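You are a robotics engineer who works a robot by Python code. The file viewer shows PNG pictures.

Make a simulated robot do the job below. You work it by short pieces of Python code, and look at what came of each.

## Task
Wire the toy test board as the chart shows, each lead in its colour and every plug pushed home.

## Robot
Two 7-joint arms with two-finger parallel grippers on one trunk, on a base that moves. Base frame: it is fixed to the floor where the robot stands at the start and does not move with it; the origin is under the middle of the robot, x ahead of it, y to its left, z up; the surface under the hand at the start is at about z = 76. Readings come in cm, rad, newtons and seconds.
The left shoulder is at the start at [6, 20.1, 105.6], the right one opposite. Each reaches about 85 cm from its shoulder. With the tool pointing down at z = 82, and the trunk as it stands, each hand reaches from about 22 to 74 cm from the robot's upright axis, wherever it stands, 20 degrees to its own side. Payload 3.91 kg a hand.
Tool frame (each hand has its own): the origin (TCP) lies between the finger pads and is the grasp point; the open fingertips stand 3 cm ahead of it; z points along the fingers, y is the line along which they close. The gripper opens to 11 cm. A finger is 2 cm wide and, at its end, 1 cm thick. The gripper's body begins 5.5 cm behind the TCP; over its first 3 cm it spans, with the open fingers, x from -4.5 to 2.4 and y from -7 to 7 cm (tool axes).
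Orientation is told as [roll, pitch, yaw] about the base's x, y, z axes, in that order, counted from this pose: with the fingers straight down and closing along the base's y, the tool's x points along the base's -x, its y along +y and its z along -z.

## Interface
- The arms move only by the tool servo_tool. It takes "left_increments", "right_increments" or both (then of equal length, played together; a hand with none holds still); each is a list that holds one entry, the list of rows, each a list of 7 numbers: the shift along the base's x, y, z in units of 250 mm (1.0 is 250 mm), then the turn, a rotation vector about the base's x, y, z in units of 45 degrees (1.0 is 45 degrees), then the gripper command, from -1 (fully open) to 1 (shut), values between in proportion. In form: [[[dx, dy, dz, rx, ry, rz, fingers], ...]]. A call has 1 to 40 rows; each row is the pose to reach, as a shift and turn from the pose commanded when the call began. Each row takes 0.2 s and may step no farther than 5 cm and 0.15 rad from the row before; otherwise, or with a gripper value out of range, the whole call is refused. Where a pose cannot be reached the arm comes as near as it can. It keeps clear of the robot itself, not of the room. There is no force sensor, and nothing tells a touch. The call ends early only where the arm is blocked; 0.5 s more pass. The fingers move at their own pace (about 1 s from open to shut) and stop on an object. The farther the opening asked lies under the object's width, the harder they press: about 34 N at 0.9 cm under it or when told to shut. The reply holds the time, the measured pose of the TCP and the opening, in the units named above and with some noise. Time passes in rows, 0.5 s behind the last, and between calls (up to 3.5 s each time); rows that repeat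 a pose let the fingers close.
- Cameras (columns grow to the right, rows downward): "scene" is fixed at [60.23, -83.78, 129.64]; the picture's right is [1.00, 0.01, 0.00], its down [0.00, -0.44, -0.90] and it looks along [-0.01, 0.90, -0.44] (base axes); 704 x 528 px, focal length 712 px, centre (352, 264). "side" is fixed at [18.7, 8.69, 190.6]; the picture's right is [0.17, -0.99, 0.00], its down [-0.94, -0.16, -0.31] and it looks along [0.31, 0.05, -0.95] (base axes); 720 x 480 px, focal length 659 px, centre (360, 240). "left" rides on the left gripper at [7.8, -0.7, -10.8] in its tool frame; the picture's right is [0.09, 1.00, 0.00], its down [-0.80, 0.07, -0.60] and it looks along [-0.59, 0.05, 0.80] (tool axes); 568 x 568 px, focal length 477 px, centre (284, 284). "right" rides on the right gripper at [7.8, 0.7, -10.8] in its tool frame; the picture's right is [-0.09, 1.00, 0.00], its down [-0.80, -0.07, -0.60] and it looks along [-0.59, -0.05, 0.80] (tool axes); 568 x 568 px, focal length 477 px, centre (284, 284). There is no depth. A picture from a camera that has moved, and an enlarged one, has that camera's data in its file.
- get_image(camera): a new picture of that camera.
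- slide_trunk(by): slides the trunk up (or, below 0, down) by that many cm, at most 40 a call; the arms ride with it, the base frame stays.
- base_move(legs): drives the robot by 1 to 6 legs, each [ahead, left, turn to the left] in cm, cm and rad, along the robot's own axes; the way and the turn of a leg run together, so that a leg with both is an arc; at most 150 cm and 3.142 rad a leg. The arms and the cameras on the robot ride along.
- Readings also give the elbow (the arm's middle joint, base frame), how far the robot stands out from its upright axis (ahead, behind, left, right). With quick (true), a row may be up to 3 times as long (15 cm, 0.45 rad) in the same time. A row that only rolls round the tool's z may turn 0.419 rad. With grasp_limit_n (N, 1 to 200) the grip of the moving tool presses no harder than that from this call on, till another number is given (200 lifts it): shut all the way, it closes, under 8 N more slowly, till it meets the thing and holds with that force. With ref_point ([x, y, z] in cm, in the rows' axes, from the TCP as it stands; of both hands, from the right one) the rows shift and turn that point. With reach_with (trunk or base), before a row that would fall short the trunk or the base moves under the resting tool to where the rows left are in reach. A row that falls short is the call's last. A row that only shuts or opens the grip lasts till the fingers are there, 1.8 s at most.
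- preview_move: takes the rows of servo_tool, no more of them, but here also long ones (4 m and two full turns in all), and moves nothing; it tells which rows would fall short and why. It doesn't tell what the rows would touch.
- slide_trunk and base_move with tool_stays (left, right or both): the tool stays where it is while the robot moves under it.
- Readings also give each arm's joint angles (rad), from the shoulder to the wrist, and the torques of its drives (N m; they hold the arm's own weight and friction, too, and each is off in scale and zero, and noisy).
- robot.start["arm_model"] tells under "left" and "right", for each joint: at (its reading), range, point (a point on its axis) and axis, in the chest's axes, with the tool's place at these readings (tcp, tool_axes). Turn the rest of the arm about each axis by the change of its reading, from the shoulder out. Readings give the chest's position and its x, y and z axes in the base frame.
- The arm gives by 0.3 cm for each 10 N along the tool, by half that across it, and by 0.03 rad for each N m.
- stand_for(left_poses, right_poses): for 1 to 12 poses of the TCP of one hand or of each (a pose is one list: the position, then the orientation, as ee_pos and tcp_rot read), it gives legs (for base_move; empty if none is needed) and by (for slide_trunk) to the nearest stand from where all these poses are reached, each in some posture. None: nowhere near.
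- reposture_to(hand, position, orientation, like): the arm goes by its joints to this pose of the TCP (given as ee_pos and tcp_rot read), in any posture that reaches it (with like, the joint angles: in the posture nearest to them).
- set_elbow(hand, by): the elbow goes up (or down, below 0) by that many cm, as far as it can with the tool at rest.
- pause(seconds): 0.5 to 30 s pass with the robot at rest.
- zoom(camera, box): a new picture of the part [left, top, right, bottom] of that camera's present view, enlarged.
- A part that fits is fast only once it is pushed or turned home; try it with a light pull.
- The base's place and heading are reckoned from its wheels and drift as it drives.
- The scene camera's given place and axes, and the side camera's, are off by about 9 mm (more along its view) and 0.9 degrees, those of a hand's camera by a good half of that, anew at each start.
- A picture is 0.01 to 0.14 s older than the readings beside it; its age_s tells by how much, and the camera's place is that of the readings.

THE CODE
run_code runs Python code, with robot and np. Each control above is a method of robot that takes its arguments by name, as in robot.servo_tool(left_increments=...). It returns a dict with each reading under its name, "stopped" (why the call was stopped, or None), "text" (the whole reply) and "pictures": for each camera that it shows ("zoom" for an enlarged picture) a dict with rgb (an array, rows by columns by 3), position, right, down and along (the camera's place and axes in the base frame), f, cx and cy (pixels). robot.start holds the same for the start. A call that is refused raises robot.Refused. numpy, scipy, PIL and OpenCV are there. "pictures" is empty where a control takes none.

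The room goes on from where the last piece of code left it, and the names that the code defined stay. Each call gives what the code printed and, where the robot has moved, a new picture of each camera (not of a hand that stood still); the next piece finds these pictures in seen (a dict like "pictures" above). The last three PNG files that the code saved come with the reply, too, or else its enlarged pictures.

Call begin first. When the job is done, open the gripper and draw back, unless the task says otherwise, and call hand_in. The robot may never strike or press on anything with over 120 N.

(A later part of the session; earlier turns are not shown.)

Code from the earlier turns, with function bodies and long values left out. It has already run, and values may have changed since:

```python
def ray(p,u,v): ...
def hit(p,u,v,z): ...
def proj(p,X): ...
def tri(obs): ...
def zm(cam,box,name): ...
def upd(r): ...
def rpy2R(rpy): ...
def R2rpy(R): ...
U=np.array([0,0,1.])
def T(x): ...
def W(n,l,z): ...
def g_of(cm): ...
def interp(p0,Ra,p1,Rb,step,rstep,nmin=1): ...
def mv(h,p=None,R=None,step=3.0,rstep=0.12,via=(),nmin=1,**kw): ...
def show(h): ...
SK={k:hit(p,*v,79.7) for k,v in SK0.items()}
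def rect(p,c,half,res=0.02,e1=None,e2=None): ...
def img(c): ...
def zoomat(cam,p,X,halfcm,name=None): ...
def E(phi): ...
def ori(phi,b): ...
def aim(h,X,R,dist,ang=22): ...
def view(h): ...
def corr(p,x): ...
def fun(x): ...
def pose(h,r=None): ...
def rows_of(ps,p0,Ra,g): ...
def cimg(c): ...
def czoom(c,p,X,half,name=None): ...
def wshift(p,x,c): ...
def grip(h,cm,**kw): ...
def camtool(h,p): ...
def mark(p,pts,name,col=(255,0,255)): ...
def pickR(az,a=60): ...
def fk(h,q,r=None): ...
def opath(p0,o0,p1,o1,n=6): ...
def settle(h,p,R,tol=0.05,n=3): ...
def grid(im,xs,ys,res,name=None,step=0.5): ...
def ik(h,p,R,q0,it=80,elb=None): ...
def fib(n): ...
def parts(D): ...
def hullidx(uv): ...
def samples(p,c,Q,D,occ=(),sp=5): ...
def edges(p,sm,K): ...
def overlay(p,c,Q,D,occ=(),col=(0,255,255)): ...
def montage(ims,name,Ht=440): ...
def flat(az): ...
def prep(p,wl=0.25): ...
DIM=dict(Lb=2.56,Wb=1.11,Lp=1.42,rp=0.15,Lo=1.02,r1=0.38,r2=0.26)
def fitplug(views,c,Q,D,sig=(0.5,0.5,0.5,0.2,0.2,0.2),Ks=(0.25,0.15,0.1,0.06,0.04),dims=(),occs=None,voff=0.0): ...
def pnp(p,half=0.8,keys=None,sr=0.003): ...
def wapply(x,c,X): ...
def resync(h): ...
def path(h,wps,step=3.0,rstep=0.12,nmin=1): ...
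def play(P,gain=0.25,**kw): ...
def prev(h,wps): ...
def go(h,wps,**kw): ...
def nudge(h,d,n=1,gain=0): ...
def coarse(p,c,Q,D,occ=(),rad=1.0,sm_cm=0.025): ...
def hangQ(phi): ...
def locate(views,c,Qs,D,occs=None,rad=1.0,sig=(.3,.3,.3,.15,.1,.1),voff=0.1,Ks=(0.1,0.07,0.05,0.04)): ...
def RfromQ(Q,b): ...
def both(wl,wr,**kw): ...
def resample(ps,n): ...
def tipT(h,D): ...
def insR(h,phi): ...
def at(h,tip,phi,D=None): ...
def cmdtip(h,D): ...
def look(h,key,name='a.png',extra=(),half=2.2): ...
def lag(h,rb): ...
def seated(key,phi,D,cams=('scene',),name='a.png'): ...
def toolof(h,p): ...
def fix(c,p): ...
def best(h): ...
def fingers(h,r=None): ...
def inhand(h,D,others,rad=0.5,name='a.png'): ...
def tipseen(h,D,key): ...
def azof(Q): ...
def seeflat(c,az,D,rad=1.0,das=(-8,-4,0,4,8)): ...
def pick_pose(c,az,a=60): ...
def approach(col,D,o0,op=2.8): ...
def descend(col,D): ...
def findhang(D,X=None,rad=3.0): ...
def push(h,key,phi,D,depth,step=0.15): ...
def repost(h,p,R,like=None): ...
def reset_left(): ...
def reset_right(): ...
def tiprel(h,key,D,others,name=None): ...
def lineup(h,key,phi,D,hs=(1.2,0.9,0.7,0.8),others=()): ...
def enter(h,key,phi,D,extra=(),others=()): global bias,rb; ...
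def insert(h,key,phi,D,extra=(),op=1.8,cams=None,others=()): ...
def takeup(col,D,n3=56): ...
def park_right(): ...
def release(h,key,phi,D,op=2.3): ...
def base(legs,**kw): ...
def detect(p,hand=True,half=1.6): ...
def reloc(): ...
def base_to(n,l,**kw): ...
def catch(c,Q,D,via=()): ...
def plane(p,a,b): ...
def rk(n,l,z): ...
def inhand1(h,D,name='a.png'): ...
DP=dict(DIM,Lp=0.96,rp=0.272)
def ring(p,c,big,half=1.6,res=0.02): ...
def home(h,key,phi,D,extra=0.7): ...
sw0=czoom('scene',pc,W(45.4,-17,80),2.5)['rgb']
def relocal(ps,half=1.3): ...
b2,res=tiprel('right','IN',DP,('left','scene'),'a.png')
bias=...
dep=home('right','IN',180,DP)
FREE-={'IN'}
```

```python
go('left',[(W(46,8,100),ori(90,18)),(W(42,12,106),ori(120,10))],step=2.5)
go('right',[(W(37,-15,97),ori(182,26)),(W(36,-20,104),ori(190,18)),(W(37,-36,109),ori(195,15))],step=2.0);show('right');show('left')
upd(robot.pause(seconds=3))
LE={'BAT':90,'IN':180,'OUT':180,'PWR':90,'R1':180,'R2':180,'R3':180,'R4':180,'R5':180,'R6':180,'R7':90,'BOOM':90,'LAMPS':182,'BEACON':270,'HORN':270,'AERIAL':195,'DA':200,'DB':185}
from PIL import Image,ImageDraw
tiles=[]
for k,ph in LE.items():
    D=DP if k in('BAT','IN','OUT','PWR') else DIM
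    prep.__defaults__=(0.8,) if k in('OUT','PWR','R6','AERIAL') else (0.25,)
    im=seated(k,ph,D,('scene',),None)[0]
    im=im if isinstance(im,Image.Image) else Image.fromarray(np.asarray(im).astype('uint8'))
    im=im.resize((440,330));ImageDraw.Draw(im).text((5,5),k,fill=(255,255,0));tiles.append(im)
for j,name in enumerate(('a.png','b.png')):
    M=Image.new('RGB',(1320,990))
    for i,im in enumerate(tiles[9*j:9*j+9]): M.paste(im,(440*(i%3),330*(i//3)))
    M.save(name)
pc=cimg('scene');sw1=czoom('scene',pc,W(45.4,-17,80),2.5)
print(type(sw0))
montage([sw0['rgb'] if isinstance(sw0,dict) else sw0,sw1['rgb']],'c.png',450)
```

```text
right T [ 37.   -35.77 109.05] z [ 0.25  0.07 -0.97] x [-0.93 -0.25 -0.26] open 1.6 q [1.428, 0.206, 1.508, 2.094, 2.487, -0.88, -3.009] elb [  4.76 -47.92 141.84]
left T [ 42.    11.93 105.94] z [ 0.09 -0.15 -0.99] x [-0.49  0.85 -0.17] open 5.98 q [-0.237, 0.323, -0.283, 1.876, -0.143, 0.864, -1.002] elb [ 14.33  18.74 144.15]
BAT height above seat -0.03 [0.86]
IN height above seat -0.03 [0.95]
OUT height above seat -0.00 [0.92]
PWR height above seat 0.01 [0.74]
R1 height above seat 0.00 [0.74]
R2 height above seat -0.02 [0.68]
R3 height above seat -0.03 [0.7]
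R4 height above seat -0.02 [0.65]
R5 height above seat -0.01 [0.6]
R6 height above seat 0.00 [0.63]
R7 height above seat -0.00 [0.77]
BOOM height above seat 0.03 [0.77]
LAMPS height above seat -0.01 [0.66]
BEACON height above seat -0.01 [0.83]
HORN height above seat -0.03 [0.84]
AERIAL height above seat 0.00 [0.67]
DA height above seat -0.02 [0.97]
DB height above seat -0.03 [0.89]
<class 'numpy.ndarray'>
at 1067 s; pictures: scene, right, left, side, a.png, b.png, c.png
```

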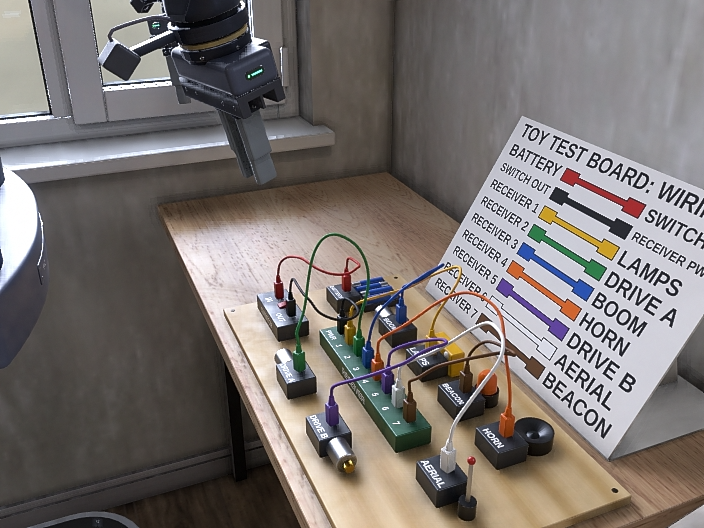

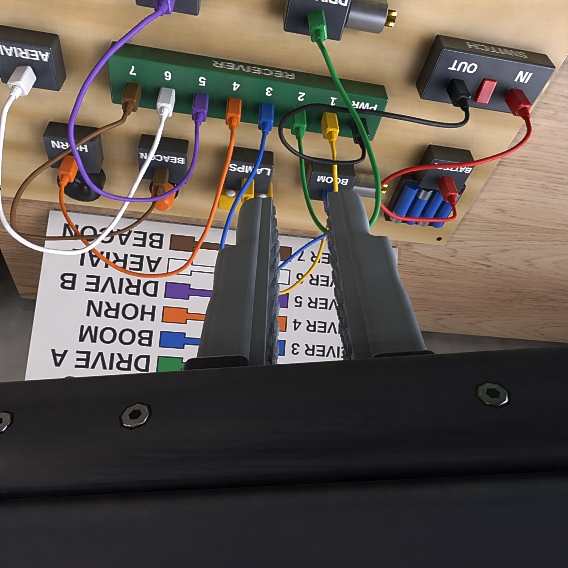

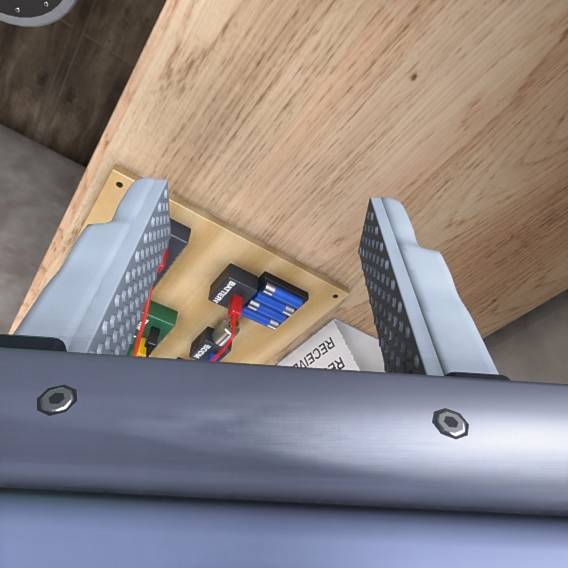

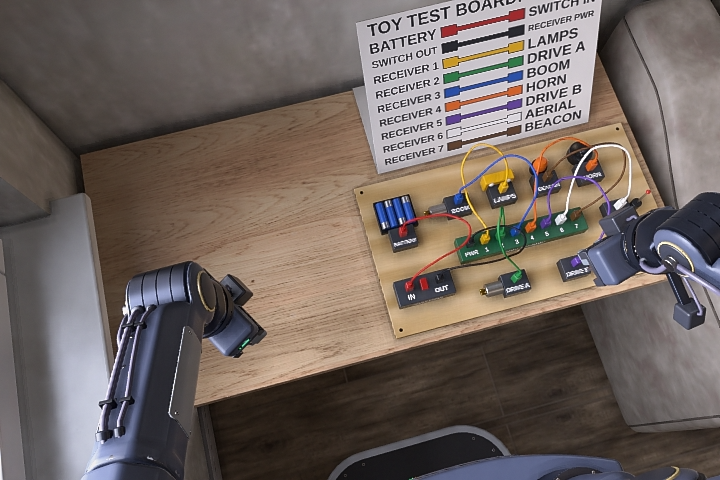

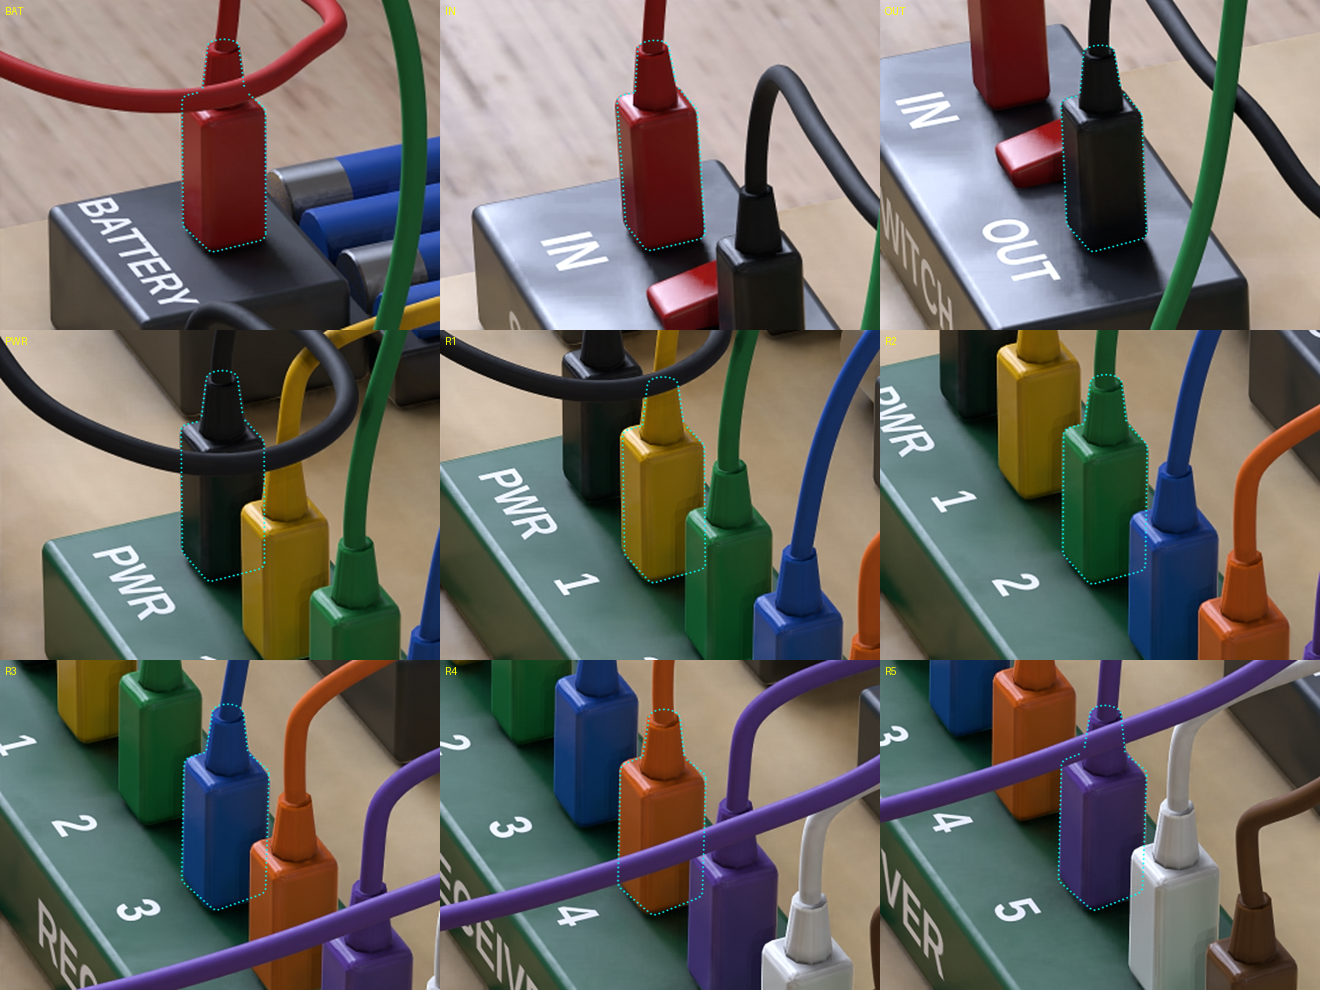

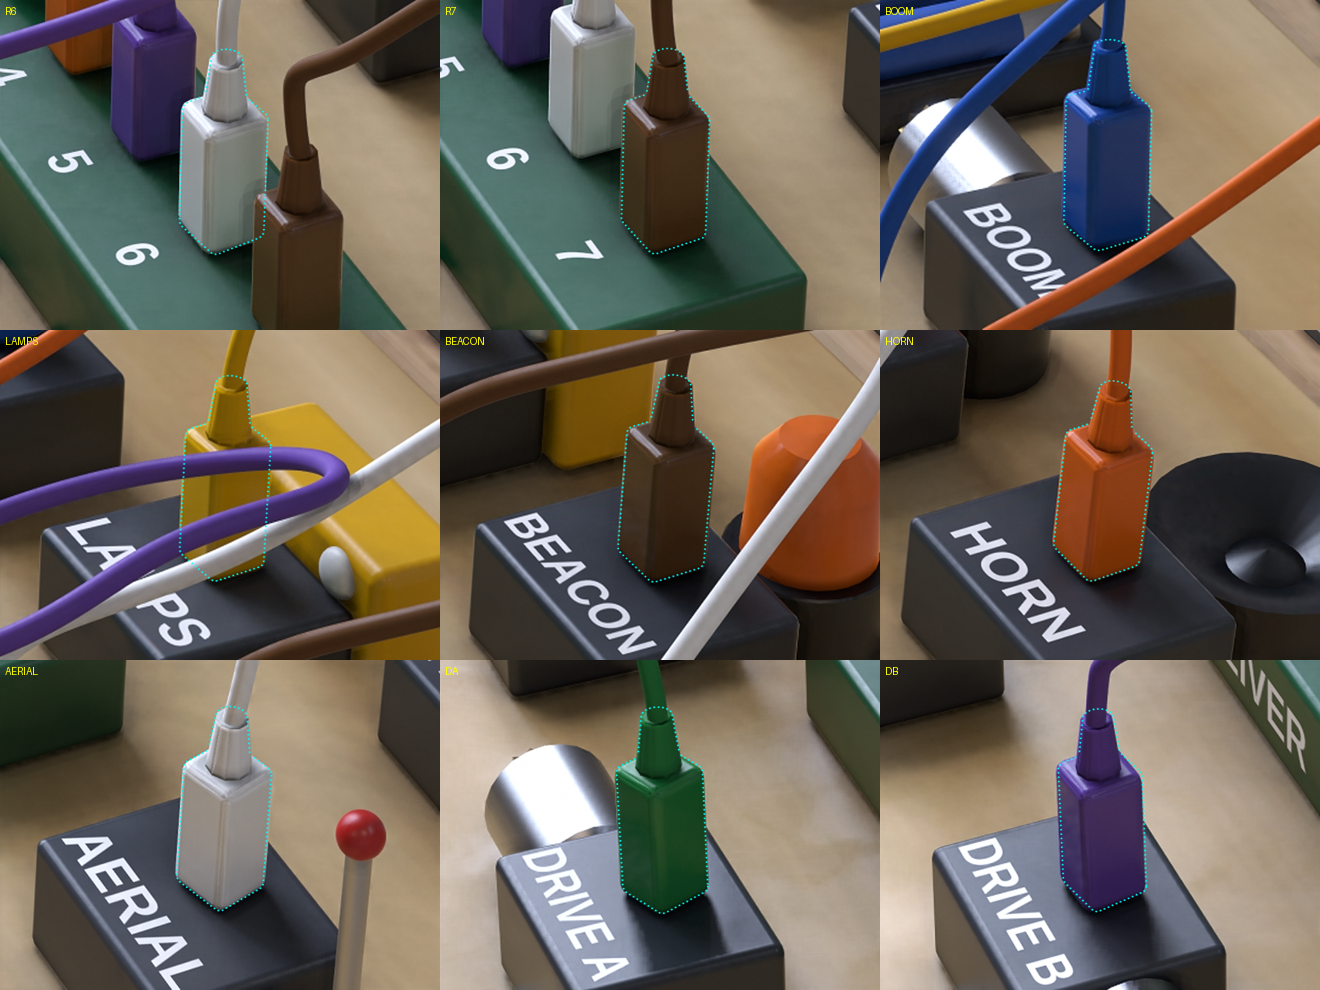

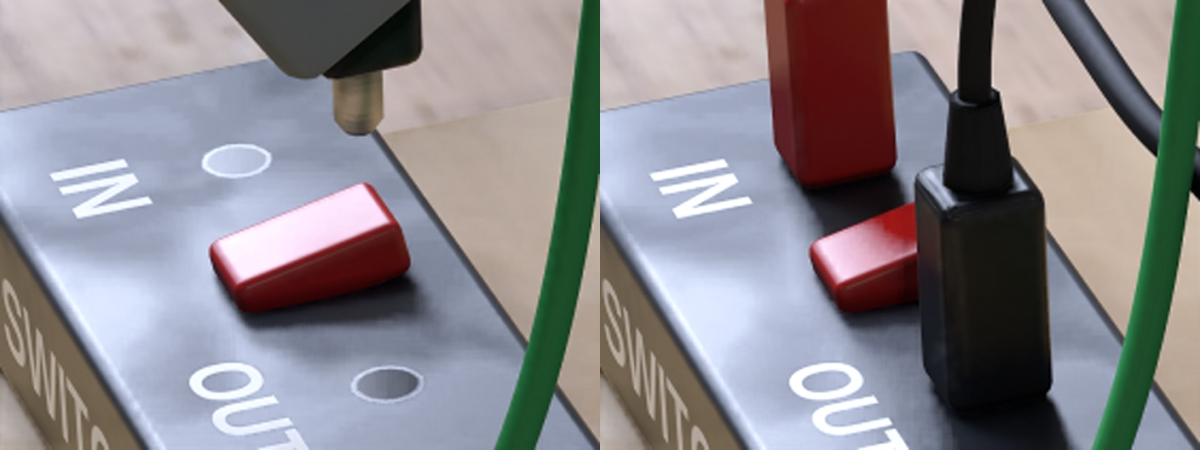

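```python
grip('right',11);grip('left',11)
r=upd(robot.pause(seconds=8));print(r['left_opening'],r['right_opening'],r['left_ee_pos'],r['right_ee_pos'])
z=robot.zoom(camera='side',box=[340,0,720,345])['pictures']['zoom']['rgb'];Image.fromarray(z).resize((z.shape[1]*2,z.shape[0]*2),Image.LANCZOS).save('a.png')
s0=robot.start['pictures']['scene']['rgb'];s1=robot.get_image(camera='scene')['pictures']['scene']['rgb']
Image.fromarray(np.hstack([s0,s1])).save('b.png')
```

```text
10.97 11.0 [33.13, 28.3, 106.01] [48.52, -17.4, 109.07]
at 1077 s; pictures: scene, right, left, side, a.png, b.png
```

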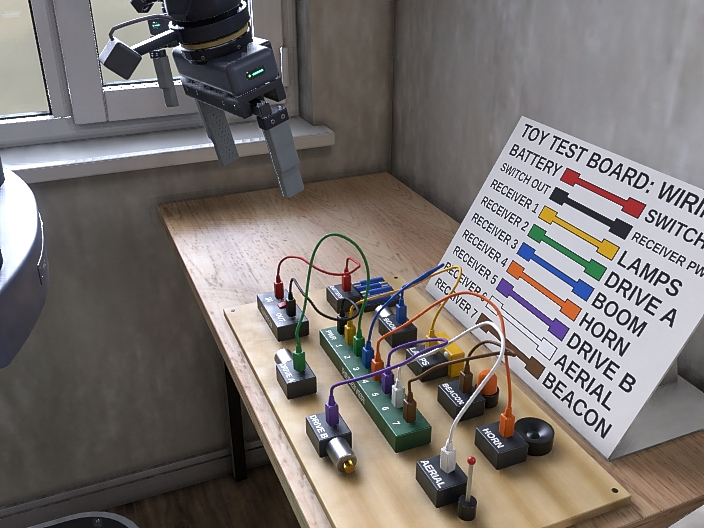

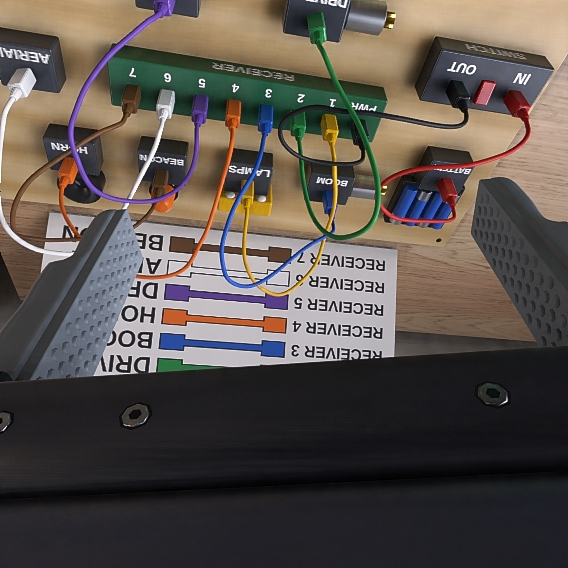

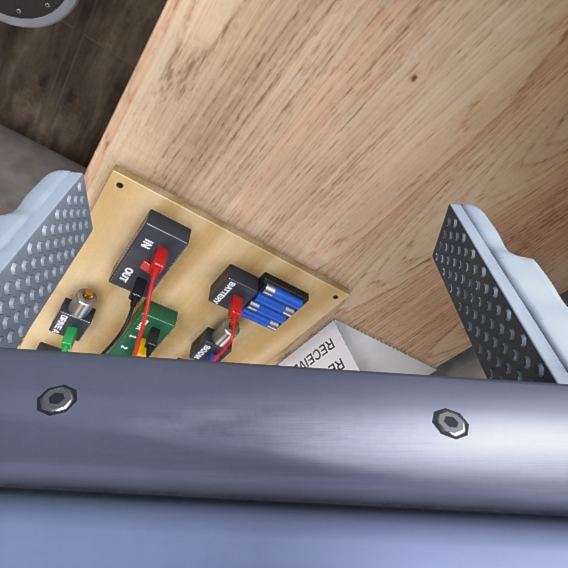

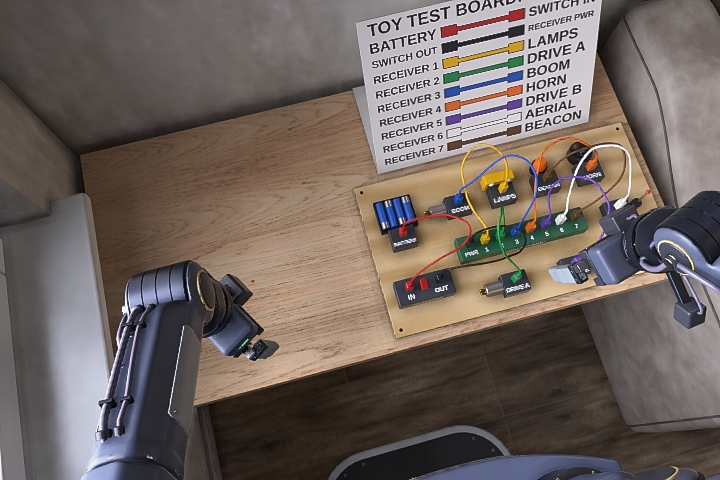

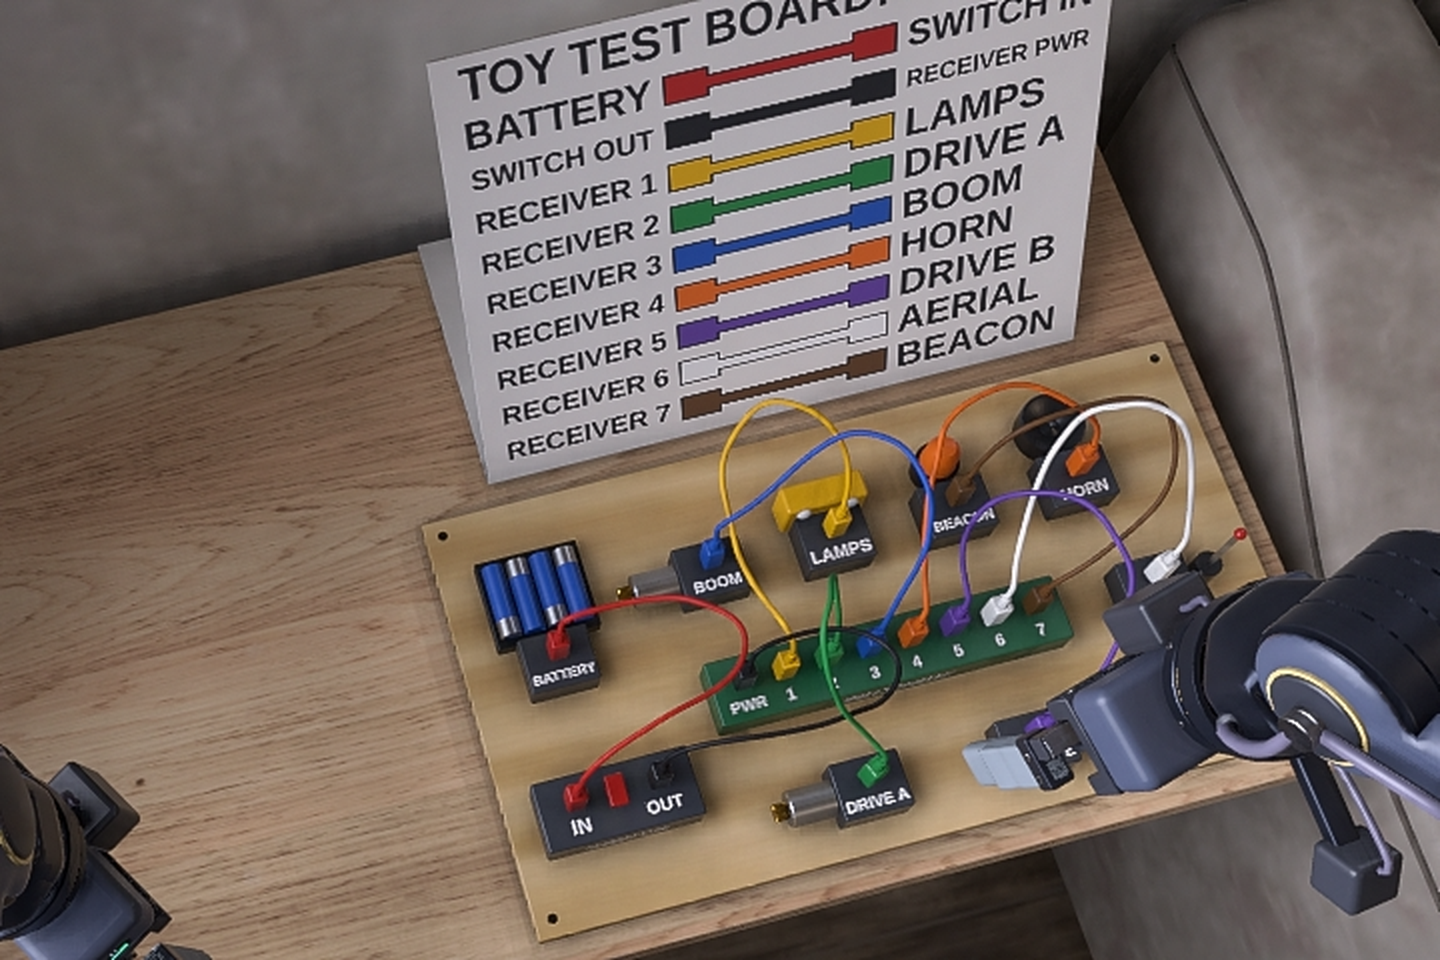

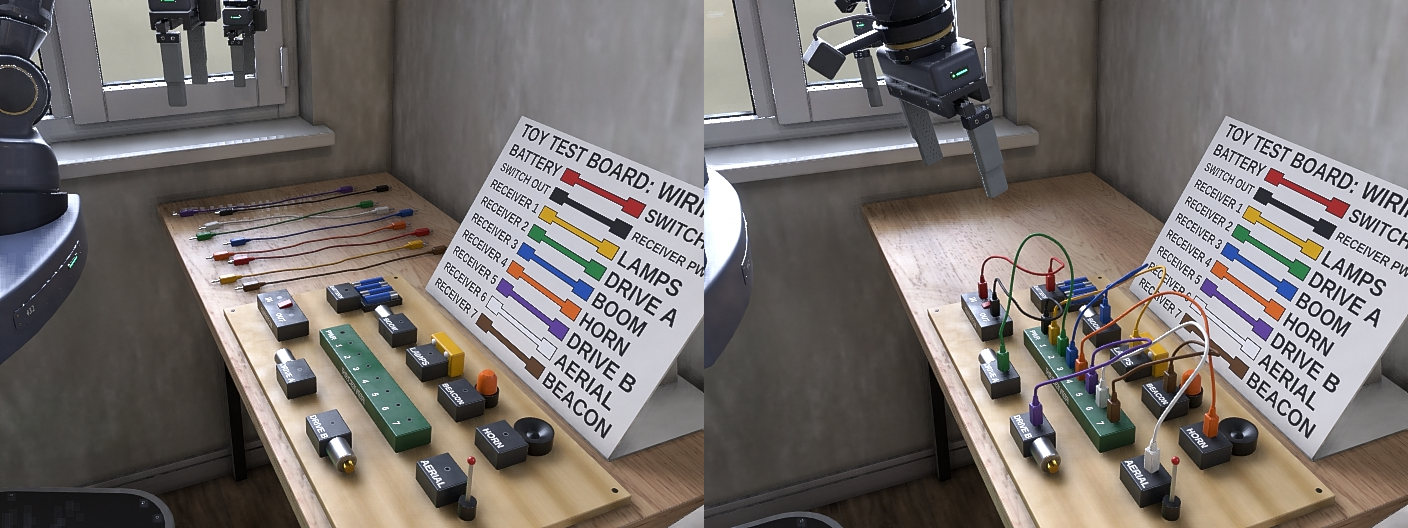

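Request:
hand_in()

```text
Handed in.
```

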